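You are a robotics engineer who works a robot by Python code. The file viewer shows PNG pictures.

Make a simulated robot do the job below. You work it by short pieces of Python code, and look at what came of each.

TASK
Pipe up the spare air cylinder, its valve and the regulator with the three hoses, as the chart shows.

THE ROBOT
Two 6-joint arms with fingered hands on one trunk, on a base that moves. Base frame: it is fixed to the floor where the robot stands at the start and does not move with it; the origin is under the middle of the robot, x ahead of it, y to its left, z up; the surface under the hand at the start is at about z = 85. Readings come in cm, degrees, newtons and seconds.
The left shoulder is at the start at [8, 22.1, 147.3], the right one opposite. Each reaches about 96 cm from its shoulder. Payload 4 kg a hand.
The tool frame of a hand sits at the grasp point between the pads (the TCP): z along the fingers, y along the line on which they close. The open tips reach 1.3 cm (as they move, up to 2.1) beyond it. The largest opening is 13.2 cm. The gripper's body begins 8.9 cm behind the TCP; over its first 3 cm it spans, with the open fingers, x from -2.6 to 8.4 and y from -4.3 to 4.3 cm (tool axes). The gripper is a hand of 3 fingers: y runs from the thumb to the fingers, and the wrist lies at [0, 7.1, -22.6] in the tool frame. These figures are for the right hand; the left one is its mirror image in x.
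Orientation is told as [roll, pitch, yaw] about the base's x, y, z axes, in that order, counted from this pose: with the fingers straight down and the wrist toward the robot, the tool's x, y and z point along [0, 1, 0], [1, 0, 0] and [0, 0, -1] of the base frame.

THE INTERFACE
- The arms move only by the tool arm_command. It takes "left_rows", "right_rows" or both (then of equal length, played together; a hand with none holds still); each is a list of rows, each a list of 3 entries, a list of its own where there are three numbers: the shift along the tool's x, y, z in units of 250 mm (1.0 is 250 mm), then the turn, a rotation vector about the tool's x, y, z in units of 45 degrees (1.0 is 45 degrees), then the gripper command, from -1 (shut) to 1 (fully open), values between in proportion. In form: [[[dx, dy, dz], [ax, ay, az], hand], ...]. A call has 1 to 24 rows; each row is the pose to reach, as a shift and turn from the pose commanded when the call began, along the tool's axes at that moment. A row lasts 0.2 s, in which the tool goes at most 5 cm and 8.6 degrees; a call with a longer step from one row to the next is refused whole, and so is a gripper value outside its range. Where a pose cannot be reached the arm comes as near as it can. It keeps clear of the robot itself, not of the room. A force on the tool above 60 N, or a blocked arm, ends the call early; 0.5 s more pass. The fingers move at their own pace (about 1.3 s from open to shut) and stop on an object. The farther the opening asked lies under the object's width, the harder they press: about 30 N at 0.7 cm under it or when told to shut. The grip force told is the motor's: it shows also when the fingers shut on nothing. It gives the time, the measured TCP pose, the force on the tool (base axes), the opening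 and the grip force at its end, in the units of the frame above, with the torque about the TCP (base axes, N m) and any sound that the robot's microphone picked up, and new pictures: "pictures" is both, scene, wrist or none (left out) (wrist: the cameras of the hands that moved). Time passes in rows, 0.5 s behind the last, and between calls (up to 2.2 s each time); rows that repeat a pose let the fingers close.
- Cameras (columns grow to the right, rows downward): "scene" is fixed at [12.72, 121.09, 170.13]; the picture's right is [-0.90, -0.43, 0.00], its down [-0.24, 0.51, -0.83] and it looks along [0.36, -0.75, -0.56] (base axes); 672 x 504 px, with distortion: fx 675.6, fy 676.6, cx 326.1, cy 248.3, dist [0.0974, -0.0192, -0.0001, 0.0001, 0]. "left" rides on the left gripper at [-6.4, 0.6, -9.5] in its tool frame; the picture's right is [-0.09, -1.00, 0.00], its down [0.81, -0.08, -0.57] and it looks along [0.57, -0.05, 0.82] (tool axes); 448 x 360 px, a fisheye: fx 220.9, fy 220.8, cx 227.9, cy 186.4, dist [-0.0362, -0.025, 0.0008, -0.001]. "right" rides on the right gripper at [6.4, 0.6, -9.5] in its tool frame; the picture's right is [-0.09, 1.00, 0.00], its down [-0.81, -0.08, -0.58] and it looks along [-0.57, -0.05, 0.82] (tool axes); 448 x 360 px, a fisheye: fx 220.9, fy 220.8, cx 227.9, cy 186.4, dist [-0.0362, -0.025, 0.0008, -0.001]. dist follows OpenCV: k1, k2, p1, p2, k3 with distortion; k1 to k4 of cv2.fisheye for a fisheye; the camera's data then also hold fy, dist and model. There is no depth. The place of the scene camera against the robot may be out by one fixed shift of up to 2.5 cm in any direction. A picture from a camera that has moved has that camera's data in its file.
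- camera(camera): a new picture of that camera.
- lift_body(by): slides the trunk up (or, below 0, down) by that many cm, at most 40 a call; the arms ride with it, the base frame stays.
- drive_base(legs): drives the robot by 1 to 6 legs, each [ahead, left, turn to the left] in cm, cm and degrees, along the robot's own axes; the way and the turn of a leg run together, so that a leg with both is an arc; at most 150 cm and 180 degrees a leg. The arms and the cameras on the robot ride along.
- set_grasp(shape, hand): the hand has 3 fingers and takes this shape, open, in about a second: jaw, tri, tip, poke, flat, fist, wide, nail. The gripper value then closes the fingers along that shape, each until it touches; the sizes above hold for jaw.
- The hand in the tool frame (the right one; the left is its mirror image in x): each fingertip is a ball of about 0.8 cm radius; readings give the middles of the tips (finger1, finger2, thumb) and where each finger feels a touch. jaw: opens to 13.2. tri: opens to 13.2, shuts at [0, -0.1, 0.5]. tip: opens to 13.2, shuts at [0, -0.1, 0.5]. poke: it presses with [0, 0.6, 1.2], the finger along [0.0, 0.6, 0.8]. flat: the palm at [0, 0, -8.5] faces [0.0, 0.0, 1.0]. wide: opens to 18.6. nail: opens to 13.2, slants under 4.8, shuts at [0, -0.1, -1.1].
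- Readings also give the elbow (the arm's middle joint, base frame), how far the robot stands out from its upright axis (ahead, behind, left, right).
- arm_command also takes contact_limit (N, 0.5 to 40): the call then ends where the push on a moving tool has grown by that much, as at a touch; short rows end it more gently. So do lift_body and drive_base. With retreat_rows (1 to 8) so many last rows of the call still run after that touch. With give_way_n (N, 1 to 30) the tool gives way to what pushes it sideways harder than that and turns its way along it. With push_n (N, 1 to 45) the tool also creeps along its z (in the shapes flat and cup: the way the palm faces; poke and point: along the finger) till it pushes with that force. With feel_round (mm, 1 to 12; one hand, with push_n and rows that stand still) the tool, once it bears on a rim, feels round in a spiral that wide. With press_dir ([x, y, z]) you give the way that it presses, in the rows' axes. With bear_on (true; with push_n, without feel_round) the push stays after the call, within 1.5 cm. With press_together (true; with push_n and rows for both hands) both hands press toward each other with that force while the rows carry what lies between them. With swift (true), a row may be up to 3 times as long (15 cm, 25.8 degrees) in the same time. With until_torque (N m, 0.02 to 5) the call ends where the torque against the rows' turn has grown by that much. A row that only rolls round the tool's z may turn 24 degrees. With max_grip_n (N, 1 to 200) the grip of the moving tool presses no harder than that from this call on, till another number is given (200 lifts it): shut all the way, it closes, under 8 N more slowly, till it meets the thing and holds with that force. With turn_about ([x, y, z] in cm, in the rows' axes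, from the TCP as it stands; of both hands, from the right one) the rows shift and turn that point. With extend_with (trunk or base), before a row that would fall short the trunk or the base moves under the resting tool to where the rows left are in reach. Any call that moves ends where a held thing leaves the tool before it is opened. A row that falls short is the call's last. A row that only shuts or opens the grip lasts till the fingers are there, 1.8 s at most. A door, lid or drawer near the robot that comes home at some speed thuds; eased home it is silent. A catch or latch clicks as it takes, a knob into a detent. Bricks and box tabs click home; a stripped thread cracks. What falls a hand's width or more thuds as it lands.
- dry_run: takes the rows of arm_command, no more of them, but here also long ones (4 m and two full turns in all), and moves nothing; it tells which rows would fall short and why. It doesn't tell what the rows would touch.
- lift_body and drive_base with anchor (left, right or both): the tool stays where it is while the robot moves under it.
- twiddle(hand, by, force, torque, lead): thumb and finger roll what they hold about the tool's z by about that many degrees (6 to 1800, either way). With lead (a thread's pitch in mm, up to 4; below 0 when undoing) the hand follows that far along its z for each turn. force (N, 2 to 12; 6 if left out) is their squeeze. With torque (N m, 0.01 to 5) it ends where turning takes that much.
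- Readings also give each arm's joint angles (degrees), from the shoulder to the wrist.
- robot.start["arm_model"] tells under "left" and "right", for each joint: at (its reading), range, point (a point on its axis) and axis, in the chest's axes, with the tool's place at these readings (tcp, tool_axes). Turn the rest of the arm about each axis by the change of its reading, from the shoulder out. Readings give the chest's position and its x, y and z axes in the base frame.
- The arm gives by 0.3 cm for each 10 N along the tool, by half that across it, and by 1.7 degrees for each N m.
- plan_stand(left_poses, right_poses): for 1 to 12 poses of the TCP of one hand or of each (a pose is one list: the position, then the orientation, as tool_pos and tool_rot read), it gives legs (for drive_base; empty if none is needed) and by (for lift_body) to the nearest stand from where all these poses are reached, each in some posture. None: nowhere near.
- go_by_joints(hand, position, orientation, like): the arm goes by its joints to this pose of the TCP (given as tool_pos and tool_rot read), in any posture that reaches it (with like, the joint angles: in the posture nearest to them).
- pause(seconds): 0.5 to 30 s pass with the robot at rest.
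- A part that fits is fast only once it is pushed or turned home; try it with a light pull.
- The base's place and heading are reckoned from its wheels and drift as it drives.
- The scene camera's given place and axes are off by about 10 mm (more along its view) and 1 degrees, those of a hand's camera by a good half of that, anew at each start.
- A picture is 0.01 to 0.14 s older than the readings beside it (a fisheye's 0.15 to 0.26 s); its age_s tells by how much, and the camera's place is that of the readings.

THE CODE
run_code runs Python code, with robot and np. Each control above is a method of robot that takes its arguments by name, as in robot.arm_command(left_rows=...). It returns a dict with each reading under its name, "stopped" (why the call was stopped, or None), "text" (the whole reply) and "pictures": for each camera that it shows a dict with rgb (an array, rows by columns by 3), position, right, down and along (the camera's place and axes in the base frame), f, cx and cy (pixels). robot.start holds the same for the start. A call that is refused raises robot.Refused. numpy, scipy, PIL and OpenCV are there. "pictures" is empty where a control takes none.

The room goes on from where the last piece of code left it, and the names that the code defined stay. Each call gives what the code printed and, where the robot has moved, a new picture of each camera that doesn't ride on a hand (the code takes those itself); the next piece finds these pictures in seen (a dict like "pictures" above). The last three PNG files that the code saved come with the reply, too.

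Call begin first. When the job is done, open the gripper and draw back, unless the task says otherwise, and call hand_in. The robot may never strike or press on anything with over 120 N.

Request:
begin()

```text
The code runs in /workdir/runs/start0.
time: 0.0
left_tool_pos: [72.78, 22.19, 98.69]
left_tool_rot: [-0.1, -28.7, -0.1]
left_ft_force: [0.1, 0.0, -0.2]
left_ft_torque: [0.02, -0.01, -0.01]
left_gripper_width: 13.18
left_grip_force: 0.1
left_shape: jaw
left_fingertips: [[-1.19, 7.34, 0.44], [1.23, 7.34, 0.5], [-0.05, -7.56, 0.36]]
left_joint angles: [0.0, 36.7, 0.0, 64.0, 0.0, -111.9, 0.0]
left_elbow: [33.48, 21.97, 119.95]
right_tool_pos: [66.24, -4.21, 98.51]
right_tool_rot: [-0.1, 0.1, 0.0]
right_ft_force: [-0.5, -0.1, 0.0]
right_ft_torque: [0.0, 0.01, -0.01]
right_gripper_width: 13.17
right_grip_force: 0.1
right_shape: jaw
right_fingertips: [[1.22, 7.33, 0.44], [-1.16, 7.41, 0.5], [0.04, -7.52, 0.38]]
right_joint angles: [-15.3, 61.6, 0.0, 15.3, 10.8, -115.3, 16.6]
right_elbow: [41.46, -12.88, 132.83]
trunk travel left (down, up): [-72.6, 11.4]
robot x, y, heading: [0.25, 0.07, 0.1]
stands out: [80.7, 29.0, 29.3, 30.8]
chest position: [0.58, -0.01, 147.33]
chest axes: [[1.0, 0.0, -0.0039], [0.0, 1.0, -0.0005], [0.0039, 0.0005, 1.0]]
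at 0 s; pictures: scene
```

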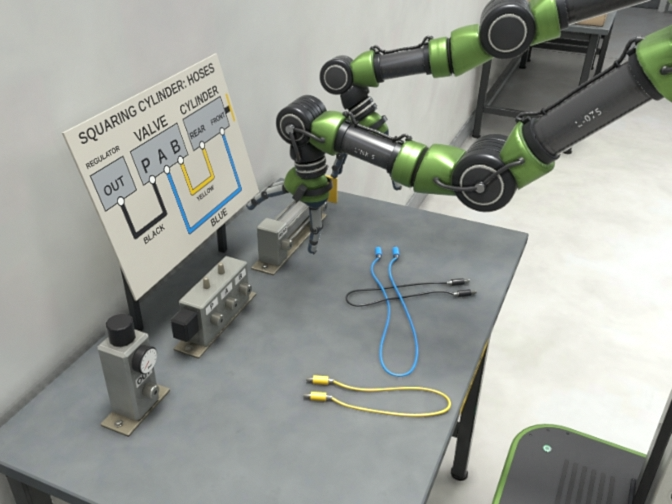

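```python
import numpy as np, cv2, json
from PIL import Image
print(robot.start.keys())
for k,v in robot.start.items():
    if k not in('pictures','text'): print(k,v)
for c in ['left','right','scene']:
    r=robot.camera(camera=c)
    p=r['pictures'][c]
    print({k:v for k,v in p.items() if k!='rgb'})
    im=Image.fromarray(p['rgb']); im.resize((im.width*2,im.height*2),Image.LANCZOS).save(c+'.png')
```

```text
dict_keys(['stopped', 'text', 'time', 'left_tool_pos', 'left_tool_rot', 'left_ft_force', 'left_ft_torque', 'left_gripper_width', 'left_grip_force', 'left_shape', 'left_fingertips', 'left_joint angles', 'left_elbow', 'right_tool_pos', 'right_tool_rot', 'right_ft_force', 'right_ft_torque', 'right_gripper_width', 'right_grip_force', 'right_shape', 'right_fingertips', 'right_joint angles', 'right_elbow', 'trunk travel left (down, up)', 'robot x, y, heading', 'stands out', 'chest position', 'chest axes', 'pictures', 'arm_model'])
stopped None
time 0.0
left_tool_pos [72.78, 22.19, 98.69]
left_tool_rot [-0.1, -28.7, -0.1]
left_ft_force [0.1, 0.0, -0.2]
left_ft_torque [0.02, -0.01, -0.01]
left_gripper_width 13.18
left_grip_force 0.1
left_shape jaw
left_fingertips [[-1.19, 7.34, 0.44], [1.23, 7.34, 0.5], [-0.05, -7.56, 0.36]]
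left_joint angles [0.0, 36.7, 0.0, 64.0, 0.0, -111.9, 0.0]
left_elbow [33.48, 21.97, 119.95]
right_tool_pos [66.24, -4.21, 98.51]
right_tool_rot [-0.1, 0.1, 0.0]
right_ft_force [-0.5, -0.1, 0.0]
right_ft_torque [0.0, 0.01, -0.01]
right_gripper_width 13.17
right_grip_force 0.1
right_shape jaw
right_fingertips [[1.22, 7.33, 0.44], [-1.16, 7.41, 0.5], [0.04, -7.52, 0.38]]
right_joint angles [-15.3, 61.6, 0.0, 15.3, 10.8, -115.3, 16.6]
right_elbow [41.46, -12.88, 132.83]
trunk travel left (down, up) [-72.6, 11.4]
robot x, y, heading [0.25, 0.07, 0.1]
stands out [80.7, 29.0, 29.3, 30.8]
chest position [0.58, -0.01, 147.33]
chest axes [[1.0, 0.0, -0.0039], [0.0, 1.0, -0.0005], [0.0039, 0.0005, 1.0]]
arm_model {'left': {'at': [0.0, 36.71, 0.0, 64.03, -0.01, -111.94, -0.02], 'range': [[-107.0, 107.0], [-66.0, 124.0], [0.0, 0.0], [2.0, 147.0], [-164.0, 164.0], [-115.0, 115.0], [-172.0, 172.0]], 'point': [[7.38, 22.0, 10.42], [7.42, 22.0, 0.06], [14.18, 22.01, -8.94], [32.99, 22.02, -27.64], [44.46, 22.02, -29.28], [67.29, 22.02, -24.86], [65.96, 22.02, -31.73]], 'axis': [[-0.0039, -0.0005, 1.0], [0.0, -1.0, -0.0005], [0.0, 0.0, 0.0], [0.0, -1.0, -0.0005], [-0.9817, 0.0001, -0.1903], [0.0, -1.0, -0.0007], [0.1902, -0.0007, 0.9817]], 'slides': [False, False, False, False, False, False, False], 'tcp': [72.06, 22.03, -48.01], 'tool_axes': [[0.0003, 1.0, 0.0006], [0.8743, -0.0005, 0.4853], [0.4853, 0.0004, -0.8743]]}, 'right': {'at': [-15.33, 61.62, 0.0, 15.25, 10.8, -115.34, 16.56], 'range': [[-107.0, 107.0], [-66.0, 124.0], [0.0, 0.0], [2.0, 147.0], [-164.0, 164.0], [-115.0, 115.0], [-172.0, 172.0]], 'point': [[7.38, -22.17, 10.39], [7.42, -22.16, 0.03], [16.99, -19.54, -5.28], [41.04, -12.95, -14.32], [50.51, -10.36, -20.46], [72.37, -4.37, -25.65], [67.91, -4.37, -31.04]], 'axis':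 [[0.0039, 0.0005, -1.0], [0.2644, -0.9644, 0.0005], [0.0, 0.0, 0.0], [0.2644, -0.9644, 0.0005], [0.9401, 0.2577, -0.2232], [0.2194, -0.9585, -0.1822], [-0.6381, 0.0002, -0.7699]], 'slides': [False, False, False, False, False, False, False], 'tcp': [65.44, -4.36, -48.25], 'tool_axes': [[0.0, 1.0, 0.0003], [1.0, 0.0, 0.0061], [0.0061, 0.0003, -1.0]]}}
{'position': array([ 68.73,  15.75, 107.52]), 'right': array([-0.8743, -0.091 , -0.4768]), 'down': array([-0.3408,  0.8146,  0.4695]), 'along': array([ 0.3456,  0.573 , -0.7431]), 'f': 220.9, 'cx': 227.9, 'cy': 186.4, 'fy': 220.8, 'dist': array([-0.0362, -0.025 ,  0.0008, -0.001 ]), 'model': 'fisheye', 'age_s': 0.171}
{'position': array([ 66.75,   2.02, 108.02]), 'right': array([ 0.9956, -0.0938, -0.0029]), 'down': array([-0.0751, -0.8138,  0.5763]), 'along': array([-0.0564, -0.5735, -0.8172]), 'f': 220.9, 'cx': 227.9, 'cy': 186.4, 'fy': 220.8, 'dist': array([-0.0362, -0.025 ,  0.0008, -0.001 ]), 'model': 'fisheye', 'age_s': 0.181}
{'position': array([ 12.72, 121.09, 170.13]), 'right': array([-0.9009, -0.434 ,  0.    ]), 'down': array([-0.2433,  0.505 , -0.8281]), 'along': array([ 0.3594, -0.7461, -0.5605]), 'f': 675.6, 'cx': 326.1, 'cy': 248.3, 'fy': 676.6, 'dist': array([ 0.0974, -0.0192, -0.0001,  0.0001,  0.    ]), 'model': 'radial', 'age_s': 0.015}
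at 0 s; pictures: left.png, right.png, scene.png
```

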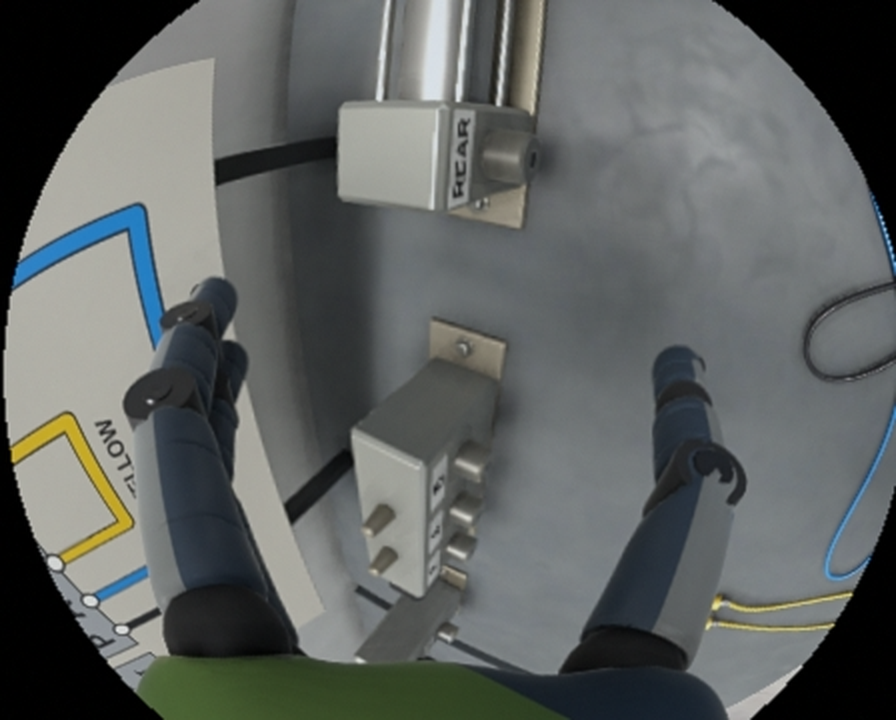

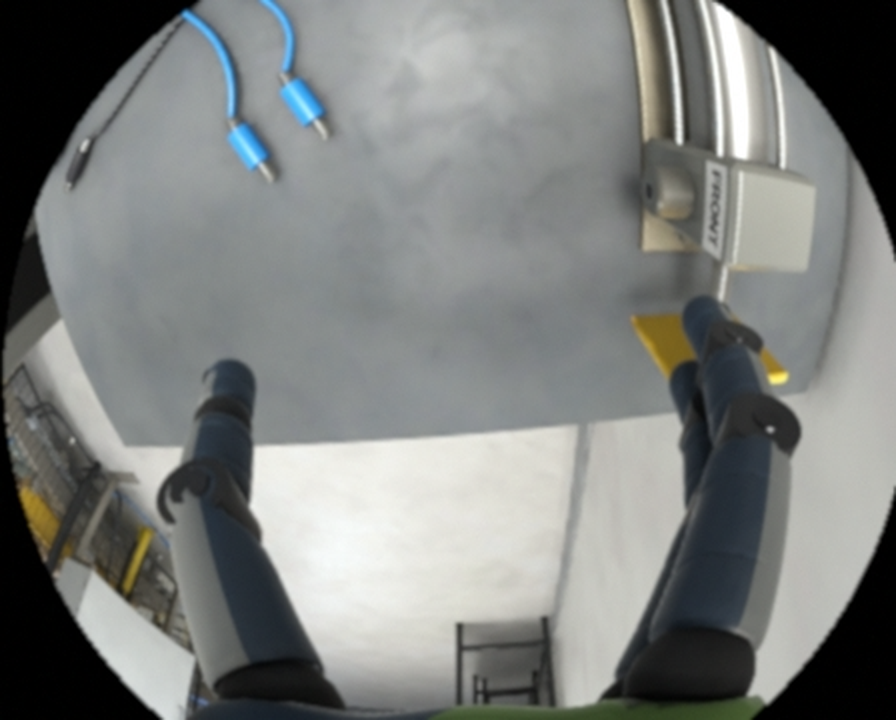

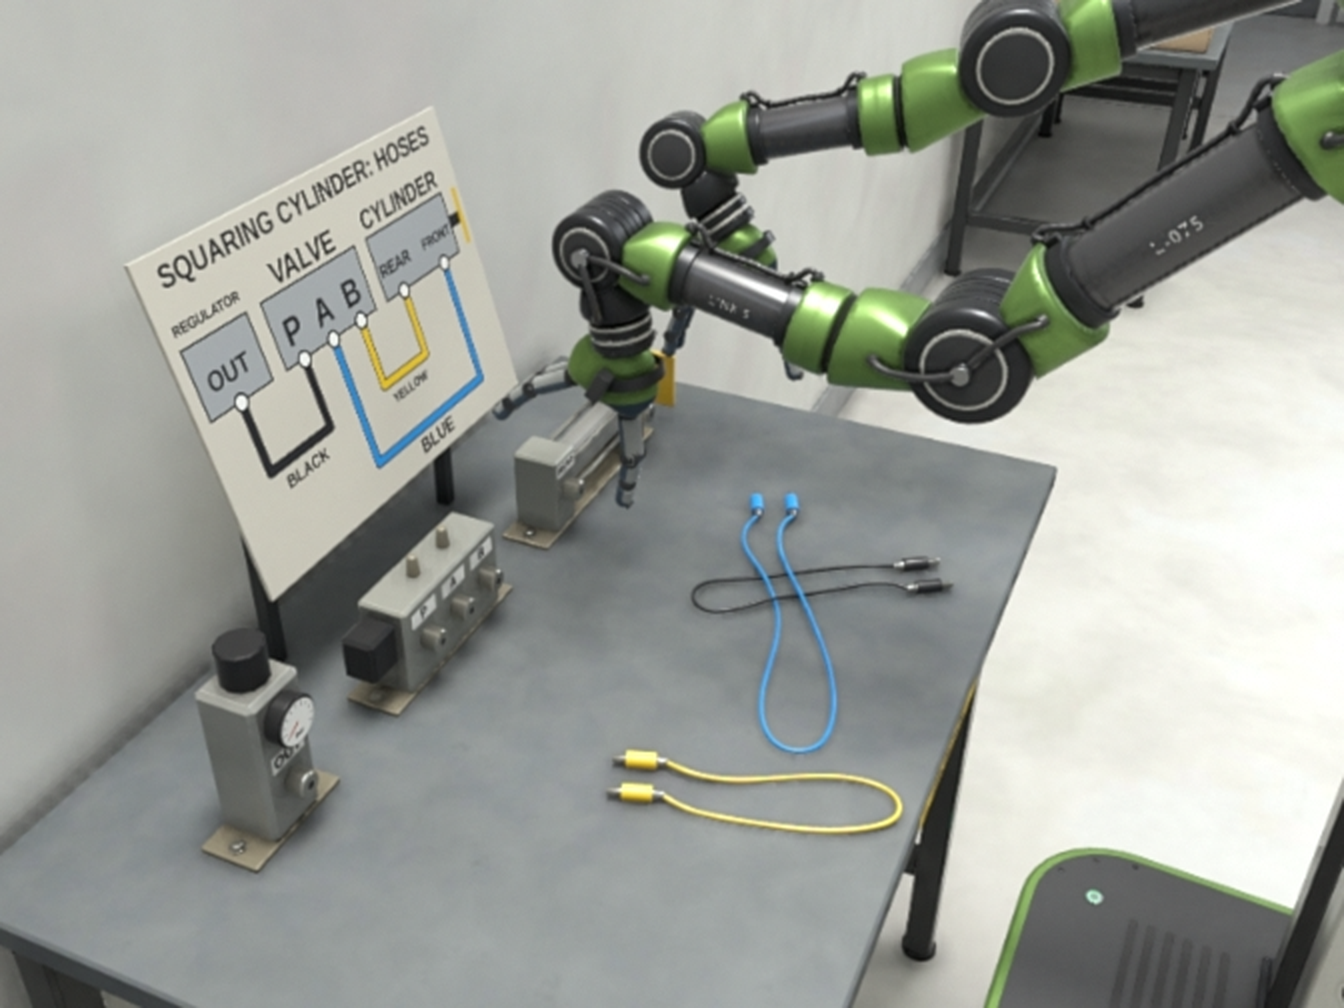

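```python
from scipy.spatial.transform import Rotation as Rot
R0=np.array([[0,1,0],[1,0,0],[0,0,-1.]]).T
def rpy2R(r): return Rot.from_euler('xyz',r,degrees=True).as_matrix()@R0
def R2rpy(R): return Rot.from_matrix(R@R0.T).as_euler('xyz',degrees=True)
def camM(p): return np.array([p['right'],p['down'],p['along']]).T
def Kof(p): return np.array([[p['f'],0,p['cx']],[0,p['fy'],p['cy']],[0,0,1.]])
def ray(p,u,v):
    pts=np.array([[[u,v]]],float)
    if p['model']=='fisheye':
        xd=(u-p['cx'])/p['f']; yd=(v-p['cy'])/p['fy']; td=np.hypot(xd,yd); k=p['dist']; t=td
        for _ in range(30):
            f=t*(1+k[0]*t**2+k[1]*t**4+k[2]*t**6+k[3]*t**8)-td
            t-=f/(1+3*k[0]*t**2+5*k[1]*t**4+7*k[2]*t**6+9*k[3]*t**8)
        d=np.array([np.sin(t)*xd/max(td,1e-9),np.sin(t)*yd/max(td,1e-9),np.cos(t)])
    else:
        n=cv2.undistortPoints(pts,Kof(p),np.array(p['dist'],float))[0,0]; d=np.array([n[0],n[1],1.])
    d=camM(p)@d
    return np.array(p['position'],float),d/np.linalg.norm(d)
def proj(p,X):
    X=np.atleast_2d(np.array(X,float)); c=(X-p['position'])@camM(p)
    if p['model']=='fisheye':
        r=np.hypot(c[:,0],c[:,1]); t=np.arctan2(r,c[:,2]); k=p['dist']
        td=t*(1+k[0]*t**2+k[1]*t**4+k[2]*t**6+k[3]*t**8); s=td/np.maximum(r,1e-9)
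        return np.stack([p['f']*c[:,0]*s+p['cx'],p['fy']*c[:,1]*s+p['cy']],1)
    return cv2.projectPoints(c,np.zeros(3),np.zeros(3),Kof(p),np.array(p['dist'],float))[0][:,0]
def onz(p,u,v,z):
    o,d=ray(p,u,v); return o+d*(z-o[2])/d[2]
def tri(obs):
    A=np.zeros((3,3));b=np.zeros(3);rs=[ray(*o) for o in obs]
    for o,d in rs:
        M=np.eye(3)-np.outer(d,d);A+=M;b+=M@o
    X=np.linalg.solve(A,b)
    return X,[float(np.linalg.norm(np.cross(X-o,d))) for o,d in rs]
np.set_printoptions(precision=2,suppress=True)
S0=robot.camera(camera='scene')['pictures']['scene']
L0=robot.camera(camera='left')['pictures']['left']
Rr0=robot.camera(camera='right')['pictures']['right']
for n,(u,v) in dict(y1=(641,760),y2=(636,793),b1=(757,502),b2=(792,502),k1=(915,564),k2=(928,586),yl=(900,808),bl=(800,750),kl=(694,597),corner=(1055,468),regbase=(255,868),valvebase=(397,713),cylbase=(546,548)).items():
    print(n,onz(S0,u/2,v/2,85.5))
print(tri([(S0,757/2,502/2),(Rr0,303/2,100/2)]))
print(tri([(S0,792/2,502/2),(Rr0,248/2,146/2)]))
print('rear',tri([(S0,578/2,488/2),(L0,533/2,158/2)]))
print('B',tri([(S0,497/2,579/2),(L0,486/2,460/2)]))
print('A',tri([(S0,470/2,609/2),(L0,480/2,511/2)]))
print('P',tri([(S0,440/2,641/2),(L0,474/2,548/2)]))
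print('OUT',tri([(S0,309/2,783/2),(L0,457/2,635/2)]))
```

```text
y1 [50.23 45.44 85.5 ]
y2 [48.93 49.05 85.5 ]
b1 [56.04  4.35 85.5 ]
b2 [52.55  2.67 85.5 ]
k1 [37.03  7.83 85.5 ]
k2 [34.78 10.85 85.5 ]
yl [28.53 40.95 85.5 ]
bl [38.28 38.31 85.5 ]
kl [55.38 22.83 85.5 ]
corner [ 28.02 -16.8   85.5 ]
regbase [72.55 68.9  85.5 ]
valvebase [72.62 49.65 85.5 ]
cylbase [72.9  22.03 85.5 ]
(array([57.56,  3.36, 84.1 ]), [1.1289712489605954, 1.1289712489605996])
(array([53.83,  1.55, 83.97]), [0.9631556597941462, 0.9631556597941555])
rear (array([72.94, 17.1 , 90.71]), [1.3194538243467206, 1.3194538243467286])
B (array([72.93, 33.51, 90.14]), [1.2897986165186381, 1.289798616518611])
A (array([72.79, 38.44, 90.  ]), [1.1763899447940576, 1.1763899447940651])
P (array([72.79, 43.39, 89.78]), [1.0567929459267067, 1.0567929459267147])
OUT (array([72.46, 62.61, 89.64]), [0.8750785227616336, 0.8750785227616208])
at 0 s; pictures: none, as the robot has not moved
```

```python
ST={'r':robot.start}
GRIP={'left':1.0,'right':1.0}
def upd(r):
    if 'left_tool_pos' in r: ST['r']=r
    return r
def pose(h):
    r=ST['r']; return np.array(r[h+'_tool_pos'],float),rpy2R(r[h+'_tool_rot'])
def mkrows(h,pos,R,g=None,step=3.5,astep=7.5,minrows=1):
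    p0,Rc=pose(h)
    if g is None: g=GRIP[h]
    d=Rc.T@(np.array(pos,float)-p0); rv=Rot.from_matrix(Rc.T@R).as_rotvec(degrees=True)
    n=max(minrows,int(np.ceil(max(np.linalg.norm(d)/step,np.linalg.norm(rv)/astep))))
    return [[list(map(float,d*i/n/25)),list(map(float,rv*i/n/45)),float(g)] for i in range(1,n+1)]
def show(h,r=None):
    r=r or ST['r']
    print(h,'pos',r[h+'_tool_pos'],'rot',r[h+'_tool_rot'],'F',r[h+'_ft_force'],'T',r[h+'_ft_torque'],'w',r[h+'_gripper_width'],'gf',r[h+'_grip_force'],'q',r[h+'_joint angles'],'stopped',r.get('stopped'))
def move(h,pos=None,rpy=None,R=None,g=None,step=3.5,astep=7.5,hold=0,quiet=False,**kw):
    p0,Rc=pose(h)
    if pos is None: pos=p0
    if R is None: R=Rc if rpy is None else rpy2R(rpy)
    if g is not None: GRIP[h]=g
    for it in range(10):
        rows=mkrows(h,pos,R,None,step,astep)
        last=len(rows)+hold<=24
        rr=rows+[rows[-1]]*hold if last else rows[:min(24,len(rows)-1)]
        r=upd(robot.arm_command(**{h+'_rows':rr},**kw))
        if last or r['stopped']: break
    if not quiet or r['stopped']: show(h)
    return r
def dry(h,pos,rpy=None,R=None):
    if R is None: R=rpy2R(rpy)
    rows=mkrows(h,pos,R,None,1e9,1e9,minrows=12)
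    r=robot.dry_run(**{h+'_rows':rows}); print(pos,rpy,r['text'][:600]); return r
PICS={}
def snap(c,name=None,scale=2,save=True):
    r=robot.camera(camera=c); p=dict(r['pictures'][c]); 
    if c!='scene':
        p['tp'],p['tR']=pose(c); p['tips']=ST['r'][c+'_fingertips']; p['hand']=c
    name=name or c
    PICS[name]=p
    if save:
        im=Image.fromarray(p['rgb']); im.resize((im.width*scale,im.height*scale),Image.LANCZOS).save(name+'.png')
    return p
print(robot.camera(camera='left').keys())
for pos,rpy in [([52,46,98],[0,0,-90]),([52,46,86],[0,0,-90]),([70,33,90],[0,0,-90]),([70,17,90],[0,0,-90]),([70,62,90],[0,0,-90]),([70,0,90],[0,0,-90]),([57,4,86],[0,0,-179]),([37,8,86],[0,0,90])]:
    dry('left',pos,rpy)
for pos,rpy in [([70,0,90],[0,0,90]),([57,4,86],[0,0,0]),([37,8,86],[0,0,-90]),([70,33,90],[0,0,90])]:
    dry('right',pos,rpy)
```

```text
dict_keys(['stopped', 'text', 'taken', 'pictures'])
[52, 46, 98] [0, 0, -90] left hand would fall short: row 2, 3, 4, 5, 6, 7, 8, 9 (row 2: joint 5 at its end (1 is at the shoulder); short by 1.4 cm and 4.0 degrees; another posture of the arm reaches the last pose; with extend_with the robot looks for a place from which the rows are in reach)
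left fingertips at the last pose, as now bent (base frame): [[50.7, 38.4, 97.7], [53.1, 38.5, 97.7], [51.8, 53.3, 97.8]]
[52, 46, 86] [0, 0, -90] every row is in reach
left fingertips at the last pose, as now bent (base frame): [[50.7, 38.5, 85.7], [53.1, 38.5, 85.7], [51.8, 53.4, 85.8]]
[70, 33, 90] [0, 0, -90] every row is in reach
left fingertips at the last pose, as now bent (base frame): [[68.7, 25.5, 89.6], [71.1, 25.5, 89.6], [69.9, 40.4, 89.7]]
[70, 17, 90] [0, 0, -90] every row is in reach
left fingertips at the last pose, as now bent (base frame): [[68.7, 9.5, 89.6], [71.1, 9.5, 89.6], [69.9, 24.4, 89.7]]
[70, 62, 90] [0, 0, -90] left hand would fall short: row 8, 9, 10, 11, 12 (row 8: the arm is stretched; short by 3.4 cm and 8.0 degrees; the last pose is in reach with the trunk moved by -20.0 cm; with extend_with the robot looks for a place from which the rows are in reach)
left fingertips at the last pose, as now bent (base frame): [[68.6, 54.5, 89.7], [71.0, 54.5, 89.7], [69.8, 69.4, 89.8]]
[70, 0, 90] [0, 0, -90] left hand would fall short: row 8, 9, 10, 11, 12 (row 8: the arm would meet the other arm; short by 1.3 cm and 5.0 degrees; no clear posture reaches the last pose from here; it does with the base 14.1 cm ahead and -14.1 to the left; with extend_with the robot looks for a place from which the rows are in reach)
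left fingertips at the last pose, as now bent (base frame): [[68.8, -7.5, 89.6], [71.2, -7.5, 89.6], [69.9, 7.4, 89.7]]
[57, 4, 86] [0, 0, -179] every row is in reach
left fingertips at the last pose, as now bent (base frame): [[49.5, 4.9, 85.6], [49.6, 2.5, 85.6], [64.4, 4.0, 85.7]]
[37, 8, 86] [0, 0, 90] left hand would fall short: row 2, 3, 4, 5, 6 (row 2: joint 5 at its end (1 is at the shoulder); short by 2.0 cm and 5.0 degrees; another posture of the arm reaches the last pose; with extend_with the robot looks for a place from which the rows are in reach)
left fingertips at the last pose, as now bent (base frame): [[38.1, 15.2, 85.6], [35.7, 15.2, 85.6], [36.9, 0.3, 85.7]]
[70, 0, 90] [0, 0, 90] right hand would fall short: row 1, 2, 3, 4, 5, 6, 7, 8, 9, 10, 11, 12 (row 1: joint 5 at its end (1 is at the shoulder); short by 0.8 cm and 7.0 degrees; the last pose is in reach with the trunk moved by -10.0 cm; with extend_with the robot looks for a place from which the rows are in reach)
right fingertips at the last pose, as now bent (base frame): [[68.4, 7.2, 89.7], [70.8, 7.2, 89.8], [69.6, -7.7, 89.8]]
[57, 4, 86] [0, 0, 0] right hand would fall short: row 12 (row 12: the arm is stretched; short by 0.8 cm and 0.0 degrees; no clear posture reaches the last pose from here; it does with the base 45.0 cm ahead and 0.0 to the left; it does with the tool turned by [21.0, -21.0, 0.0] degrees about the base axes; with extend_with the robot looks for a place from which the rows are in reach)
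right fingertips at the last pose, as now bent (base frame): [[64.0, 5.0, 85.7], [64.0, 2.6, 85.7], [49.1, 3.8, 85.8]]
[37, 8, 86] [0, 0, -90] right hand would fall short: row 1, 2, 3, 4, 5, 6, 7, 8, 9, 10, 11, 12 (row 1: joint 3 at its end (1 is at the shoulder); short by 2.0 cm and 5.0 degrees; another posture of the arm reaches the last pose; with extend_with the robot looks for a place from which the rows are in reach)
right fingertips at the last pose, as now bent (base frame): [[37.8, 0.4, 85.7], [35.4, 0.4, 85.7], [36.6, 15.3, 85.8]]
[70, 33, 90] [0, 0, 90] right hand would fall short: row 1, 2, 3, 4, 5, 6, 7, 8, 9, 10, 11, 12 (row 1: joint 5 at its end (1 is at the shoulder); short by 3.0 cm and 7.0 degrees; no clear posture reaches the last pose from here; it does with the base 0.0 cm ahead and 45.0 to the left and the trunk moved by -15.0; with extend_with the robot looks for a place from which the rows are in reach)
right fingertips at the last pose, as now bent (base frame): [[68.4, 40.2, 89.8], [70.8, 40.2, 89.8], [69.6, 25.3, 89.9]]
at 0 s; pictures: scene
```

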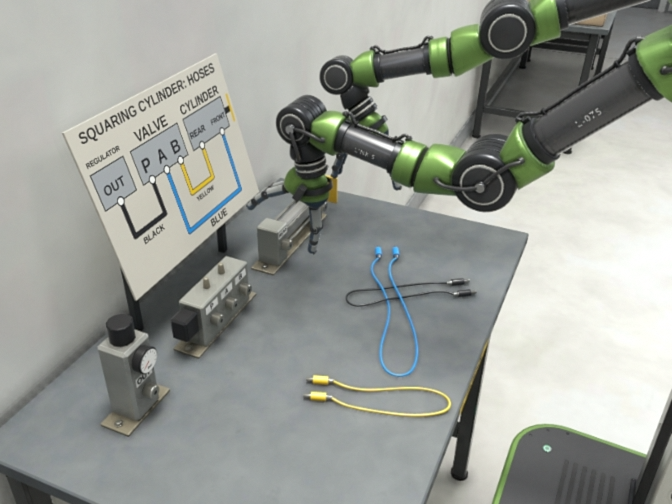

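```python
from scipy.optimize import least_squares
AM=robot.start['arm_model']
def fk(h,q,chest=None,full=False):
    m=AM[h]; 
    if chest is None: chest=np.array(ST['r']['chest position'])
    CA=np.array(ST['r']['chest axes']).T
    T=np.eye(4); pts=[]
    for i in range(7):
        a=np.array(m['axis'][i]); p=np.array(m['point'][i])
        pts.append(T[:3,:3]@p+T[:3,3])
        if np.linalg.norm(a)<.5: continue
        Rj=Rot.from_rotvec(a/np.linalg.norm(a)*np.radians(q[i]-m['at'][i])).as_matrix()
        Tj=np.eye(4);Tj[:3,:3]=Rj;Tj[:3,3]=p-Rj@p
        T=T@Tj
    pos=CA@(T[:3,:3]@np.array(m['tcp'])+T[:3,3])+chest
    R=CA@T[:3,:3]@np.array(m['tool_axes']).T
    if full: return pos,R,[CA@p+chest for p in pts]
    return pos,R
IDX=[0,1,3,4,5,6]
def ik(h,pos,R,q0=None,dz=0,dxy=(0,0)):
    if q0 is None: q0=ST['r'][h+'_joint angles']
    chest=np.array(ST['r']['chest position'])+[dxy[0],dxy[1],dz]
    def f(x):
        q=np.zeros(7);q[IDX]=x
        p,Rr=fk(h,q,chest)
        return np.r_[p-pos,Rot.from_matrix(Rr@R.T).as_rotvec()*20]
    s=least_squares(f,np.array(q0,float)[IDX],x_scale=10.,max_nfev=60)
    q=np.zeros(7);q[IDX]=s.x
    rg=np.array(AM[h]['range'])[IDX]
    mg=np.min(np.minimum(s.x-rg[:,0],rg[:,1]-s.x))
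    return q,np.linalg.norm(s.fun),mg
print(fk('left',robot.start['left_joint angles']))
for dz in [0,-10,-20]:
    print('dz',dz)
    for pos,yaw in [([50,46,86],-90),([50,46,96],-90),([70,33,90],-90),([70,17,90],-90),([70,62,90],-90),([70,0,90],-90),([62,0,96],-90),([57,4,86],-179),([57,4,96],-179),([37,8,86],90),([37,8,86],-90)]:
        q,e,mg=ik('left',np.array(pos),rpy2R([0,0,yaw]),q0=[0,40,0,50,-40 if yaw<0 else 40,-80,yaw*0.8],dz=dz)
        print(pos,yaw,q.round(0),round(e,2),round(mg), fk('left',q,np.array(ST['r']['chest position'])+[0,0,dz],True)[2][3].round(0))
```

```text
(array([72.45, 22.  , 99.  ]), array([[-0.  ,  0.88,  0.48],
       [ 1.  ,  0.  ,  0.  ],
       [-0.  ,  0.48, -0.88]]))
dz 0
[50, 46, 86] -90 [  22.   11.    0.   81.  -38.  -78. -108.] 0.0 37 [ 18.  26. 111.]
[50, 46, 96] -90 [  22.   12.    0.   96.  -37.  -91. -118.] 0.0 24 [ 19.  26. 111.]
[70, 33, 90] -90 [  4.  46.   0.  30. -41. -77. -84.] 0.0 28 [ 38.  24. 124.]
[70, 17, 90] -90 [-11.  55.   0.  13. -40. -80. -67.] 0.0 11 [ 40.  16. 129.]
[70, 62, 90] -90 [ 29.  56.   0.  12. -46. -48. -92.] 4.59 10 [ 37.  38. 130.]
[70, 0, 90] -90 [-25.  57.   0.  12. -36. -82. -56.] 3.17 10 [ 38.   8. 130.]
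[62, 0, 96] -90 [ -28.   40.    0.   52.  -37. -110.  -69.] 0.0 5 [ 32.   9. 121.]
[57, 4, 86] -179 [ -23.   12.    0.   80.  -19.  -56. -150.] 0.0 22 [ 18.  17. 111.]
[57, 4, 96] -179 [ -23.   13.    0.   95.  -16.  -71. -156.] 0.0 16 [ 19.  17. 112.]
[37, 8, 86] 90 [-13. -13.   0. 107.  39. -85. 103.] 0.0 30 [  4.  23. 110.]
[37, 8, 86] -90 [ -36.   -4.    0.   98.  -35. -116.  -64.] 0.0 -1 [  9.  21. 110.]
dz -10
[50, 46, 86] -90 [  22.   12.    0.   96.  -37.  -91. -118.] 0.0 24 [ 19.  26. 101.]
[50, 46, 96] -90 [  22.   17.    0.  107.  -38. -103. -128.] 0.0 12 [ 22.  28. 103.]
[70, 33, 90] -90 [  4.  42.   0.  56. -40. -93. -98.] 0.0 22 [ 36.  24. 112.]
[70, 17, 90] -90 [ -11.   44.    0.   52.  -40. -101.  -85.] 0.0 14 [ 36.  17. 113.]
[70, 62, 90] -90 [  28.   64.    0.   12.  -41.  -59. -102.] 1.63 10 [ 39.  39. 124.]
[70, 0, 90] -90 [-25.  64.   0.  12. -36. -94. -62.] 0.46 10 [ 40.   7. 124.]
[62, 0, 96] -90 [ -28.   41.    0.   67.  -42. -122.  -80.] 0.0 -7 [ 32.   9. 112.]
[57, 4, 86] -179 [ -23.   13.    0.   95.  -16.  -71. -156.] 0.0 16 [ 19.  17. 102.]
[57, 4, 96] -179 [ -23.   18.    0.  106.  -15.  -86. -160.] 0.0 12 [ 22.  16. 103.]
[37, 8, 86] 90 [-13. -11.   0. 122.  39. -98. 114.] 0.0 17 [  5.  23. 100.]
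[37, 8, 86] -90 [ -36.   -2.    0.  113.  -42. -129.  -76.] 0.0 -14 [ 10.  20. 100.]
dz -20
[50, 46, 86] -90 [  22.   17.    0.  107.  -38. -103. -128.] 0.0 12 [22. 28. 93.]
[50, 46, 96] -90 [  22.   26.    0.  113.  -41. -115. -138.] 0.0 0 [26. 29. 95.]
[70, 33, 90] -90 [   4.   44.    0.   68.  -41. -104. -107.] 0.0 11 [ 37.  24. 103.]
[70, 17, 90] -90 [ -11.   46.    0.   64.  -43. -112.  -95.] 0.0 3 [ 37.  16. 104.]
[70, 62, 90] -90 [  28.   67.    0.   24.  -36.  -73. -112.] 0.0 22 [ 40.  39. 116.]
[70, 0, 90] -90 [ -25.   59.    0.   40.  -39. -113.  -76.] 0.0 2 [ 39.   8. 111.]
[62, 0, 96] -90 [ -28.   47.    0.   74.  -48. -131.  -91.] 0.0 -16 [ 34.   8. 104.]
[57, 4, 86] -179 [ -23.   18.    0.  106.  -15.  -86. -160.] 0.0 12 [22. 16. 93.]
[57, 4, 96] -179 [ -23.   27.    0.  112.  -16. -101. -164.] 0.0 8 [26. 14. 95.]
[37, 8, 86] 90 [ -13.   -4.    0.  134.   42. -112.  126.] 0.0 3 [ 9. 22. 90.]
[37, 8, 86] -90 [ -36.    4.    0.  124.  -55. -141.  -94.] 0.0 -26 [13. 18. 90.]
at 0 s; pictures: none, as the robot has not moved
```

```python
r=dry('right',[60,-12,104],[0,-30,0])
move('right',[60,-12,104],[0,-30,0])
r=dry('right',[50,-42,108],[0,-45,-20])
move('right',[50,-42,108],[0,-45,-20])
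move('left',[60,26,101],[0,-30,0])
r=dry('left',[60,36,98],[0,-15,-45])
```

```text
[60, -12, 104] [0, -30, 0] right hand would fall short: row 1, 2, 3, 4, 5, 6, 7, 8, 9, 10, 11, 12 (row 1: joint 5 at its end (1 is at the shoulder); short by 1.0 cm and 2.0 degrees; the last pose is in reach with the trunk moved by 10.0 cm; with extend_with the robot looks for a place from which the rows are in reach)
right fingertips at the last pose, as now bent (base frame): [[66.2, -11.0, 107.5], [66.2, -13.4, 107.5], [53.2, -12.2, 100.1]]
right pos [66.21, -4.24, 98.47] rot [0.0, 0.2, 0.0] F [-0.2, 0.5, 0.1] T [0.04, -0.01, 0.02] w 13.17 gf 0.0 q [-15.3, 61.9, 0.0, 14.7, 10.8, -115.3, 16.5] stopped None
[50, -42, 108] [0, -45, -20] right hand would fall short: row 1, 2, 3, 4, 5, 6, 7, 8, 9, 10, 11, 12 (row 1: joint 5 at its end (1 is at the shoulder); short by 3.4 cm and 4.0 degrees; the last pose is in reach with the trunk moved by 5.0 cm; with extend_with the robot looks for a place from which the rows are in reach)
right fingertips at the last pose, as now bent (base frame): [[55.2, -42.9, 113.0], [54.3, -45.2, 113.0], [44.8, -40.4, 102.5]]
right pos [66.24, -4.32, 98.54] rot [0.0, 0.1, 0.0] F [-0.2, 0.0, -0.5] T [-0.02, 0.04, 0.01] w 13.17 gf 0.1 q [-15.3, 61.6, 0.0, 15.2, 10.7, -115.5, 16.5] stopped None
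left pos [69.98, 22.84, 99.08] rot [-0.1, -29.4, 0.1] F [-0.2, -0.3, 0.1] T [-0.02, -0.01, 0.0] w 13.18 gf 0.0 q [0.8, 31.1, 0.0, 74.1, -0.1, -115.6, -0.8] stopped None
[60, 36, 98] [0, -15, -45] left hand would fall short: row 1, 2, 3, 4, 5, 6, 7, 8, 9, 10, 11, 12 (row 1: joint 5 at its end (1 is at the shoulder); short by 1.4 cm and 4.0 degrees; the last pose is in reach with the trunk moved by 5.0 cm; with extend_with the robot looks for a place from which the rows are in reach)
left fingertips at the last pose, as now bent (base frame): [[64.3, 30.1, 99.6], [66.0, 31.8, 99.6], [55.0, 41.2, 95.9]]
at 3 s; pictures: scene
```

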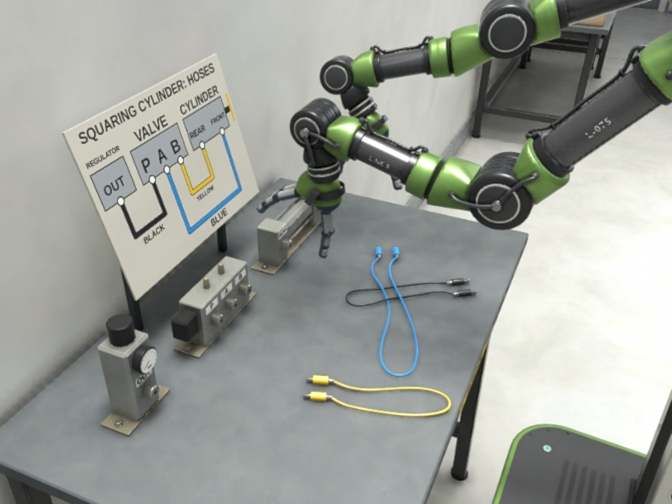

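```python
def jpath(h,qt,n=None):
    q0=np.array(ST['r'][h+'_joint angles'],float); qt=np.array(qt,float)
    N=200; ps=[fk(h,q0+(qt-q0)*i/N) for i in range(N+1)]
    out=[];last=ps[0]
    for i in range(1,N+1):
        p,R=ps[i]
        if np.linalg.norm(p-last[0])>3.5 or Rot.from_matrix(last[1].T@R).magnitude()>np.radians(6.5) or i==N:
            out.append((p,R));last=(p,R)
    return ps[0],out
def follow(h,path,quiet=False,**kw):
    i=0
    while i<len(path):
        p0,Rc=pose(h); rows=[]
        for p,R in path[i:i+24]:
            rv=Rot.from_matrix(Rc.T@R).as_rotvec(degrees=True)
            if np.linalg.norm(rv)>120: break
            rows.append([list(map(float,Rc.T@(p-p0)/25)),list(map(float,rv/45)),float(GRIP[h])])
        r=upd(robot.arm_command(**{h+'_rows':rows},**kw)); i+=len(rows)
        if r['stopped'] or 'short' in r['text']:
            print(r['text'][:300]); break
    if not quiet: show(h)
    return r
def movej(h,qt,go=True,**kw):
    (pa,Ra),path=jpath(h,qt); p0,Rc=pose(h)
    path=[(p+(p0-pa),Rc@Ra.T@R) for p,R in path]
    if not go:
        for p,R in path: print(p.round(1),R2rpy(R).round(0),'tips',(p+R@[0,7.4,.5]).round(1),(p+R@[0,-7.4,.5]).round(1))
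        return
    return follow(h,path,**kw)
def chk(h,pos,rpy=None,R=None,n=8,dz=0):
    if R is None: R=rpy2R(rpy)
    p0,Rc=pose(h); rv=Rot.from_matrix(Rc.T@R).as_rotvec(); q=ST['r'][h+'_joint angles']; mm=999;ee=0
    for i in range(1,n+1):
        q,e,mg=ik(h,p0+(np.array(pos)-p0)*i/n,Rc@Rot.from_rotvec(rv*i/n).as_matrix(),q,dz=dz); mm=min(mm,mg); ee=max(ee,e)
    print('chk',pos,rpy,'q',q.round(0),'err %.2f margin %.0f'%(ee,mm)); return q,ee,mm
movej('right',[-10,45,0,45,10,-105,16],go=False)
print(fk('right',[40,15,0,85,0,-85,0]))
movej('left',[10,25,0,75,-25,-95,-70],go=False)
```

```text
[68.6 -5.3 97.3] [ 1. -6. -2.] tips [76.  -5.6 97.6] [61.3 -5.1 96. ]
[70.6 -6.5 96.4] [  3. -12.  -4.] tips [77.9 -7.  97.5] [63.5 -6.  94.4]
[72.3 -7.9 96. ] [  5. -18.  -6.] tips [79.5 -8.6 97.9] [65.5 -7.1 93.2]
[73.3 -9.  96. ] [  6. -23.  -8.] tips [80.3 -9.9 98.4] [66.8 -8.  92.7]
(array([ 55.6 , -62.02,  95.39]), array([[ 0.64,  0.44,  0.63],
       [ 0.77, -0.37, -0.53],
       [ 0.  ,  0.82, -0.57]]))
[70.3 24.  98.6] [  2. -31.  -7.] tips [ 76.8  23.1 101.9] [64.2 24.7 94.3]
[70.3 25.1 98.1] [  4. -32. -15.] tips [ 76.7  23.4 101.5] [64.5 26.6 93.8]
[70.2 26.2 97.5] [  7. -32. -22.] tips [ 76.3  23.7 101. ] [64.7 28.5 93.2]
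[69.9 27.3 97. ] [  9. -31. -30.] tips [ 75.7  24.1 100.3] [64.7 30.4 92.7]
[69.5 28.5 96.4] [ 11. -29. -37.] tips [74.9 24.5 99.6] [64.6 32.3 92.3]
[68.9 29.7 95.8] [ 13. -27. -44.] tips [73.8 25.  98.7] [64.4 34.2 92. ]
[68.1 30.9 95.2] [ 14. -25. -51.] tips [72.6 25.6 97.8] [64.1 36.1 91.6]
[67.3 32.2 94.6] [ 14. -22. -57.] tips [71.3 26.4 96.8] [63.7 37.9 91.4]
[66.3 33.6 94. ] [ 14. -18. -62.] tips [69.7 27.3 95.9] [63.2 39.7 91.2]
[66.1 33.8 93.9] [ 14. -18. -64.] tips [69.4 27.4 95.7] [63.1 40.1 91.1]
at 3 s; pictures: none, as the robot has not moved
```

```python
movej('right',[-10,45,0,62,10,-110,16],go=False)
print(fk('right',[30,25,0,95,0,-90,0]))
movej('left',[12,28,0,85,-30,-100,-90],go=False)
```

```text
[69.2 -4.7 99.3] [ 2. -6. -1.] tips [76.6 -4.8 99.6] [61.9 -4.5 98. ]
[ 71.9  -5.2 100.4] [  3. -13.  -3.] tips [ 79.2  -5.5 101.6] [64.7 -4.8 98.3]
[ 74.1  -5.9 102. ] [  5. -19.  -4.] tips [ 81.2  -6.3 103.9] [67.3 -5.3 99.1]
[ 75.9  -6.7 103.9] [  7. -25.  -6.] tips [ 82.8  -7.4 106.7] [ 69.5  -6.  100.3]
[ 77.3  -7.7 106.2] [  9. -32.  -8.] tips [ 83.8  -8.6 109.7] [ 71.3  -6.8 101.9]
[ 77.7  -8.2 107.3] [ 10. -34.  -9.] tips [ 84.   -9.1 111. ] [ 71.9  -7.1 102.7]
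(array([ 68.26, -56.87, 114.23]), array([[ 0.5 ,  0.3 ,  0.81],
       [ 0.87, -0.17, -0.47],
       [ 0.  ,  0.94, -0.34]]))
[70.5 23.8 99.6] [  2. -31.  -7.] tips [ 77.  23. 103.] [64.5 24.5 95.3]
[ 70.8  24.8 100. ] [  4. -32. -14.] tips [ 77.1  23.2 103.6] [65.  26.3 95.6]
[ 71.   25.8 100.5] [  6. -33. -22.] tips [ 77.   23.4 104.1] [65.5 28.1 96. ]
[ 70.9  26.9 100.8] [  9. -32. -30.] tips [ 76.6  23.7 104.4] [65.8 29.9 96.5]
[ 70.7  28.  101.2] [ 12. -31. -38.] tips [ 76.   24.1 104.6] [66.  31.8 96.9]
[ 70.4  29.3 101.5] [ 14. -29. -45.] tips [ 75.2  24.6 104.7] [66.  33.7 97.4]
[ 69.8  30.6 101.8] [ 15. -27. -52.] tips [ 74.1  25.3 104.6] [66.  35.7 98. ]
[ 69.1  31.9 102. ] [ 16. -24. -58.] tips [ 72.9  26.1 104.5] [65.8 37.6 98.6]
[ 68.3  33.4 102.2] [ 17. -20. -64.] tips [ 71.6  27.1 104.3] [65.5 39.5 99.2]
[ 67.4  35.  102.4] [ 16. -17. -69.] tips [ 70.1  28.3 104.1] [65.  41.5 99.9]
[ 66.4  36.6 102.7] [ 15. -13. -74.] tips [ 68.5  29.6 103.8] [ 64.5  43.5 100.6]
[ 66.   37.2 102.8] [ 14. -11. -76.] tips [ 67.9  30.2 103.7] [ 64.3  44.2 100.9]
at 3 s; pictures: none, as the robot has not moved
```

```python
movej('right',[-10,40,0,66,10,-110,16])
movej('right',[35,12,0,100,0,-95,0])
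movej('left',[12,28,0,85,-30,-100,-90])
chk('left',[62,38,96],[0,0,-90])
move('left',[62,38,96],[0,0,-90])
snap('left','a1')
```

```text
right pos [74.81, -8.78, 104.31] rot [10.1, -33.5, -9.0] F [-0.6, -0.4, 0.4] T [-0.02, 0.02, -0.03] w 13.17 gf 0.0 q [-9.9, 39.0, 0.0, 68.1, 10.1, -110.7, 16.2] stopped None
right pos [57.15, -56.25, 102.27] rot [-0.5, -56.9, -34.5] F [0.1, -0.7, 0.0] T [-0.01, -0.03, -0.04] w 13.17 gf 0.0 q [34.9, 11.8, 0.0, 100.2, -0.2, -95.0, 0.0] stopped None
left pos [65.8, 37.33, 102.92] rot [14.1, -11.2, -76.0] F [-0.2, -1.1, -0.2] T [0.01, 0.01, 0.02] w 13.18 gf 0.1 q [12.1, 28.1, 0.0, 84.9, -29.9, -100.1, -90.5] stopped None
chk [62, 38, 96] [0, 0, -90] q [   9.   27.    0.   74.  -39.  -93. -104.] err 0.00 margin 16
left pos [62.15, 38.06, 96.0] rot [0.0, 0.3, -89.9] F [0.4, 0.1, -0.4] T [0.04, 0.04, 0.0] w 13.18 gf 0.1 q [9.3, 26.7, 0.0, 75.0, -39.6, -92.9, -104.4] stopped None
at 15 s; pictures: scene, a1.png
```

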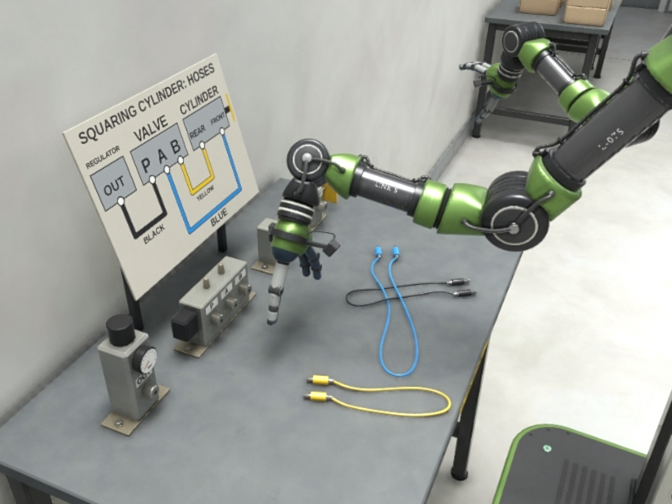

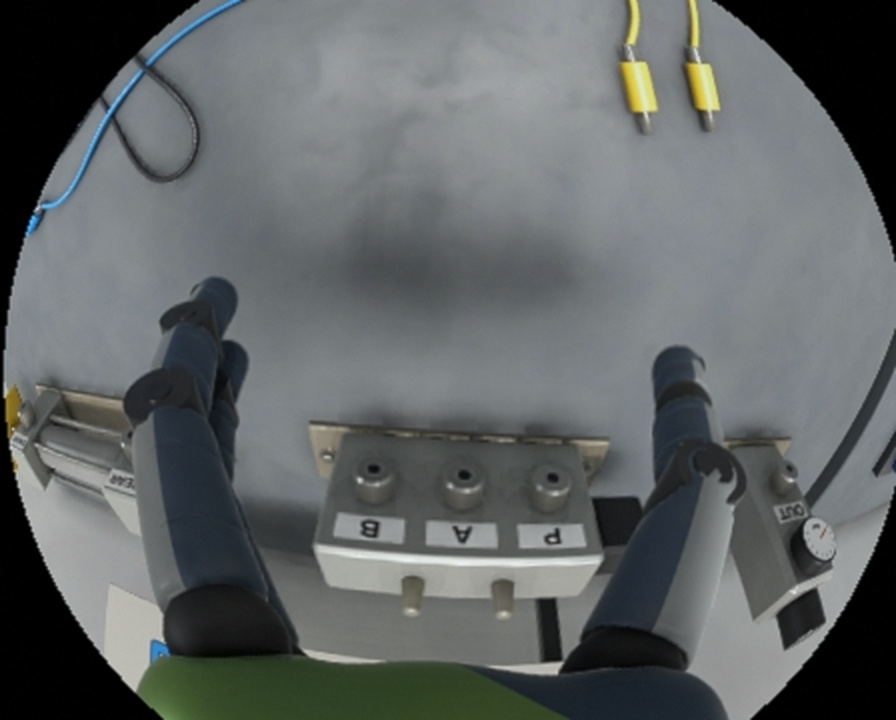

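```python
def go(h,pos,rpy=None,R=None,**kw):
    if R is None: R=rpy2R(rpy) if rpy is not None else pose(h)[1]
    q,e,m=chk(h,pos,R=R)
    if e>0.3 or m<1: raise Exception('out of reach')
    return move(h,pos,R=R,**kw)
def look(name,h='left',save=False):
    upd(robot.pause(seconds=0.5)); return snap(h,name,save=save)
go('left',[66,36,90],[0,0,-90]); look('a2',save=True)
go('left',[60,46,89],[0,0,-90]); look('a3',save=True)
go('left',[62,26,90],[0,0,-90]); look('a4',save=True)
```

```text
chk [66, 36, 90] None q [  7.  35.   0.  50. -40. -82. -93.] err 0.00 margin 24
left pos [65.91, 35.95, 89.93] rot [-0.1, -0.2, -89.9] F [0.8, 0.4, -1.1] T [-0.02, -0.01, 0.03] w 13.18 gf 0.1 q [6.8, 34.1, 0.0, 52.9, -39.7, -83.4, -93.2] stopped None
chk [60, 46, 89] None q [  18.   28.    0.   62.  -39.  -78. -104.] err 0.00 margin 33
left pos [59.83, 45.87, 89.13] rot [0.0, -0.3, -89.9] F [0.4, -0.1, 0.1] T [-0.02, 0.0, 0.02] w 13.18 gf 0.0 q [18.1, 26.4, 0.0, 64.1, -38.2, -78.9, -104.3] stopped None
chk [62, 26, 90] None q [ -3.  26.   0.  65. -40. -93. -89.] err 0.00 margin 22
left pos [62.21, 26.15, 89.79] rot [-0.1, 0.4, -89.8] F [0.1, -0.5, -0.4] T [-0.02, -0.01, -0.02] w 13.18 gf 0.1 q [-3.3, 25.8, 0.0, 66.2, -40.4, -93.8, -88.6] stopped None
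at 21 s; pictures: scene, a2.png, a3.png, a4.png
```

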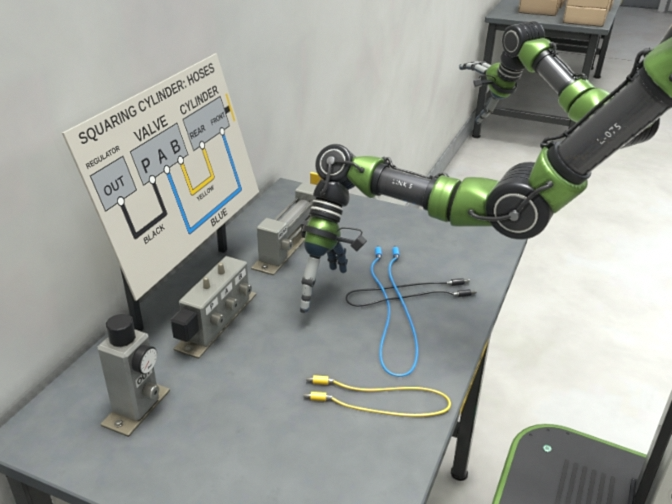

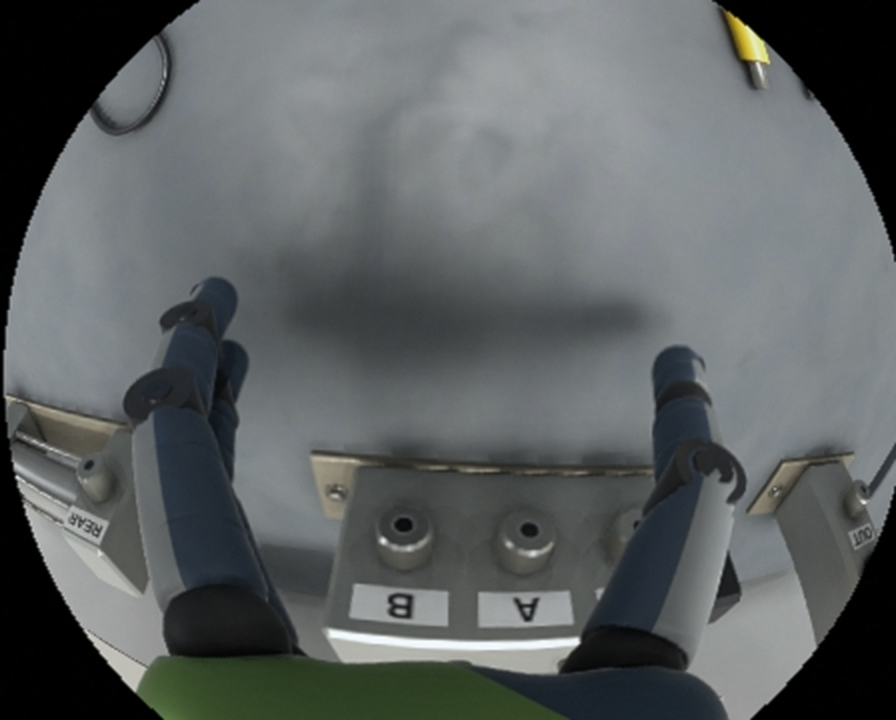

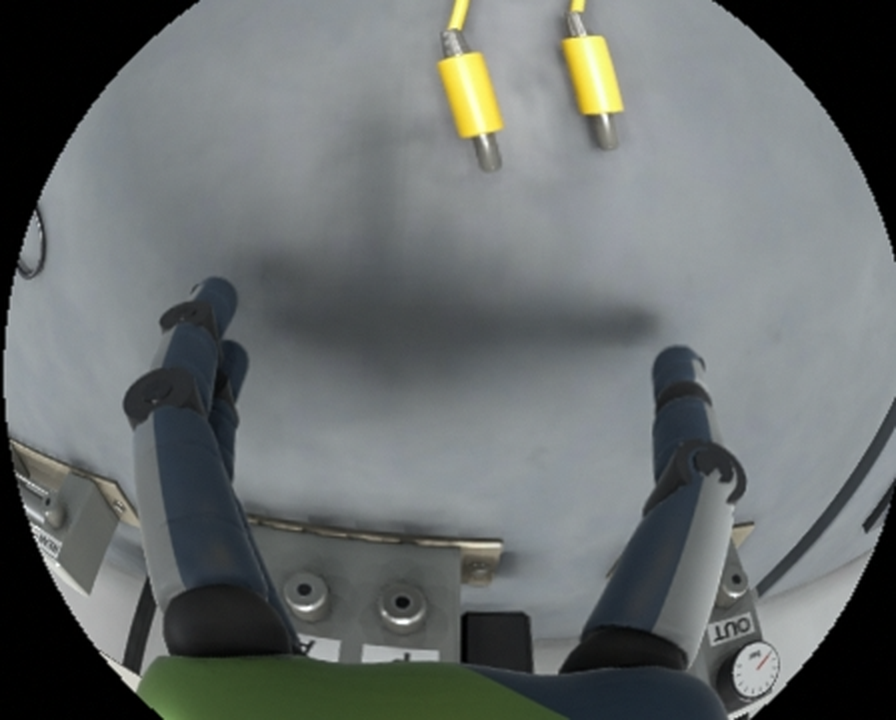

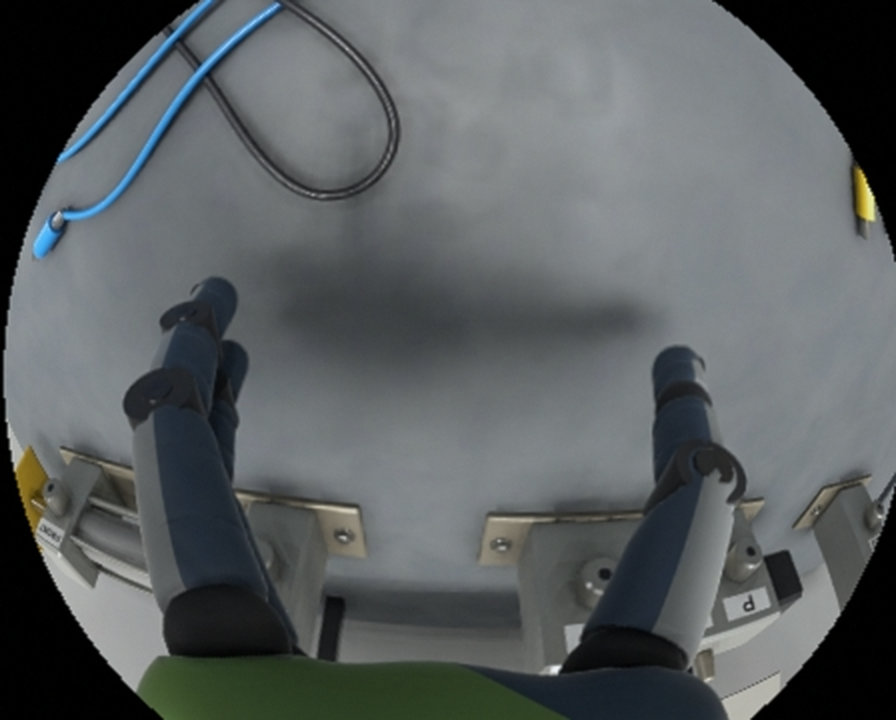

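```python
go('left',[64,18,90],[0,0,-90]); look('a5',save=True)
go('left',[63,5,90],[0,0,-105]); look('a6',save=True)
go('left',[62,14,92],[0,0,-135]); look('a7',save=True)
```

```text
chk [64, 18, 90] None q [-11.  32.   0.  55. -39. -95. -80.] err 0.00 margin 20
left pos [64.09, 17.89, 90.2] rot [0.1, -0.2, -89.8] F [0.4, -0.1, -0.1] T [0.01, 0.0, 0.0] w 13.18 gf 0.1 q [-11.3, 31.2, 0.0, 58.1, -39.3, -96.5, -80.6] stopped None
chk [63, 5, 90] None q [-24.  35.   0.  51. -39. -93. -81.] err 0.00 margin 20
left pos [62.65, 4.97, 89.89] rot [0.0, 0.2, -105.3] F [-0.6, -0.2, -0.2] T [-0.01, 0.0, 0.01] w 13.18 gf 0.1 q [-24.3, 33.2, 0.0, 54.1, -39.6, -93.6, -81.3] stopped None
chk [62, 14, 92] None q [ -15.   20.    0.   78.  -34.  -78. -119.] err 0.00 margin 23
left pos [62.18, 14.01, 92.07] rot [-0.1, 0.0, -135.0] F [1.2, 0.2, 0.3] T [-0.01, 0.0, 0.0] w 13.18 gf 0.1 q [-14.8, 19.7, 0.0, 79.1, -34.6, -78.3, -119.3] stopped None
at 27 s; pictures: scene, a5.png, a6.png, a7.png
```

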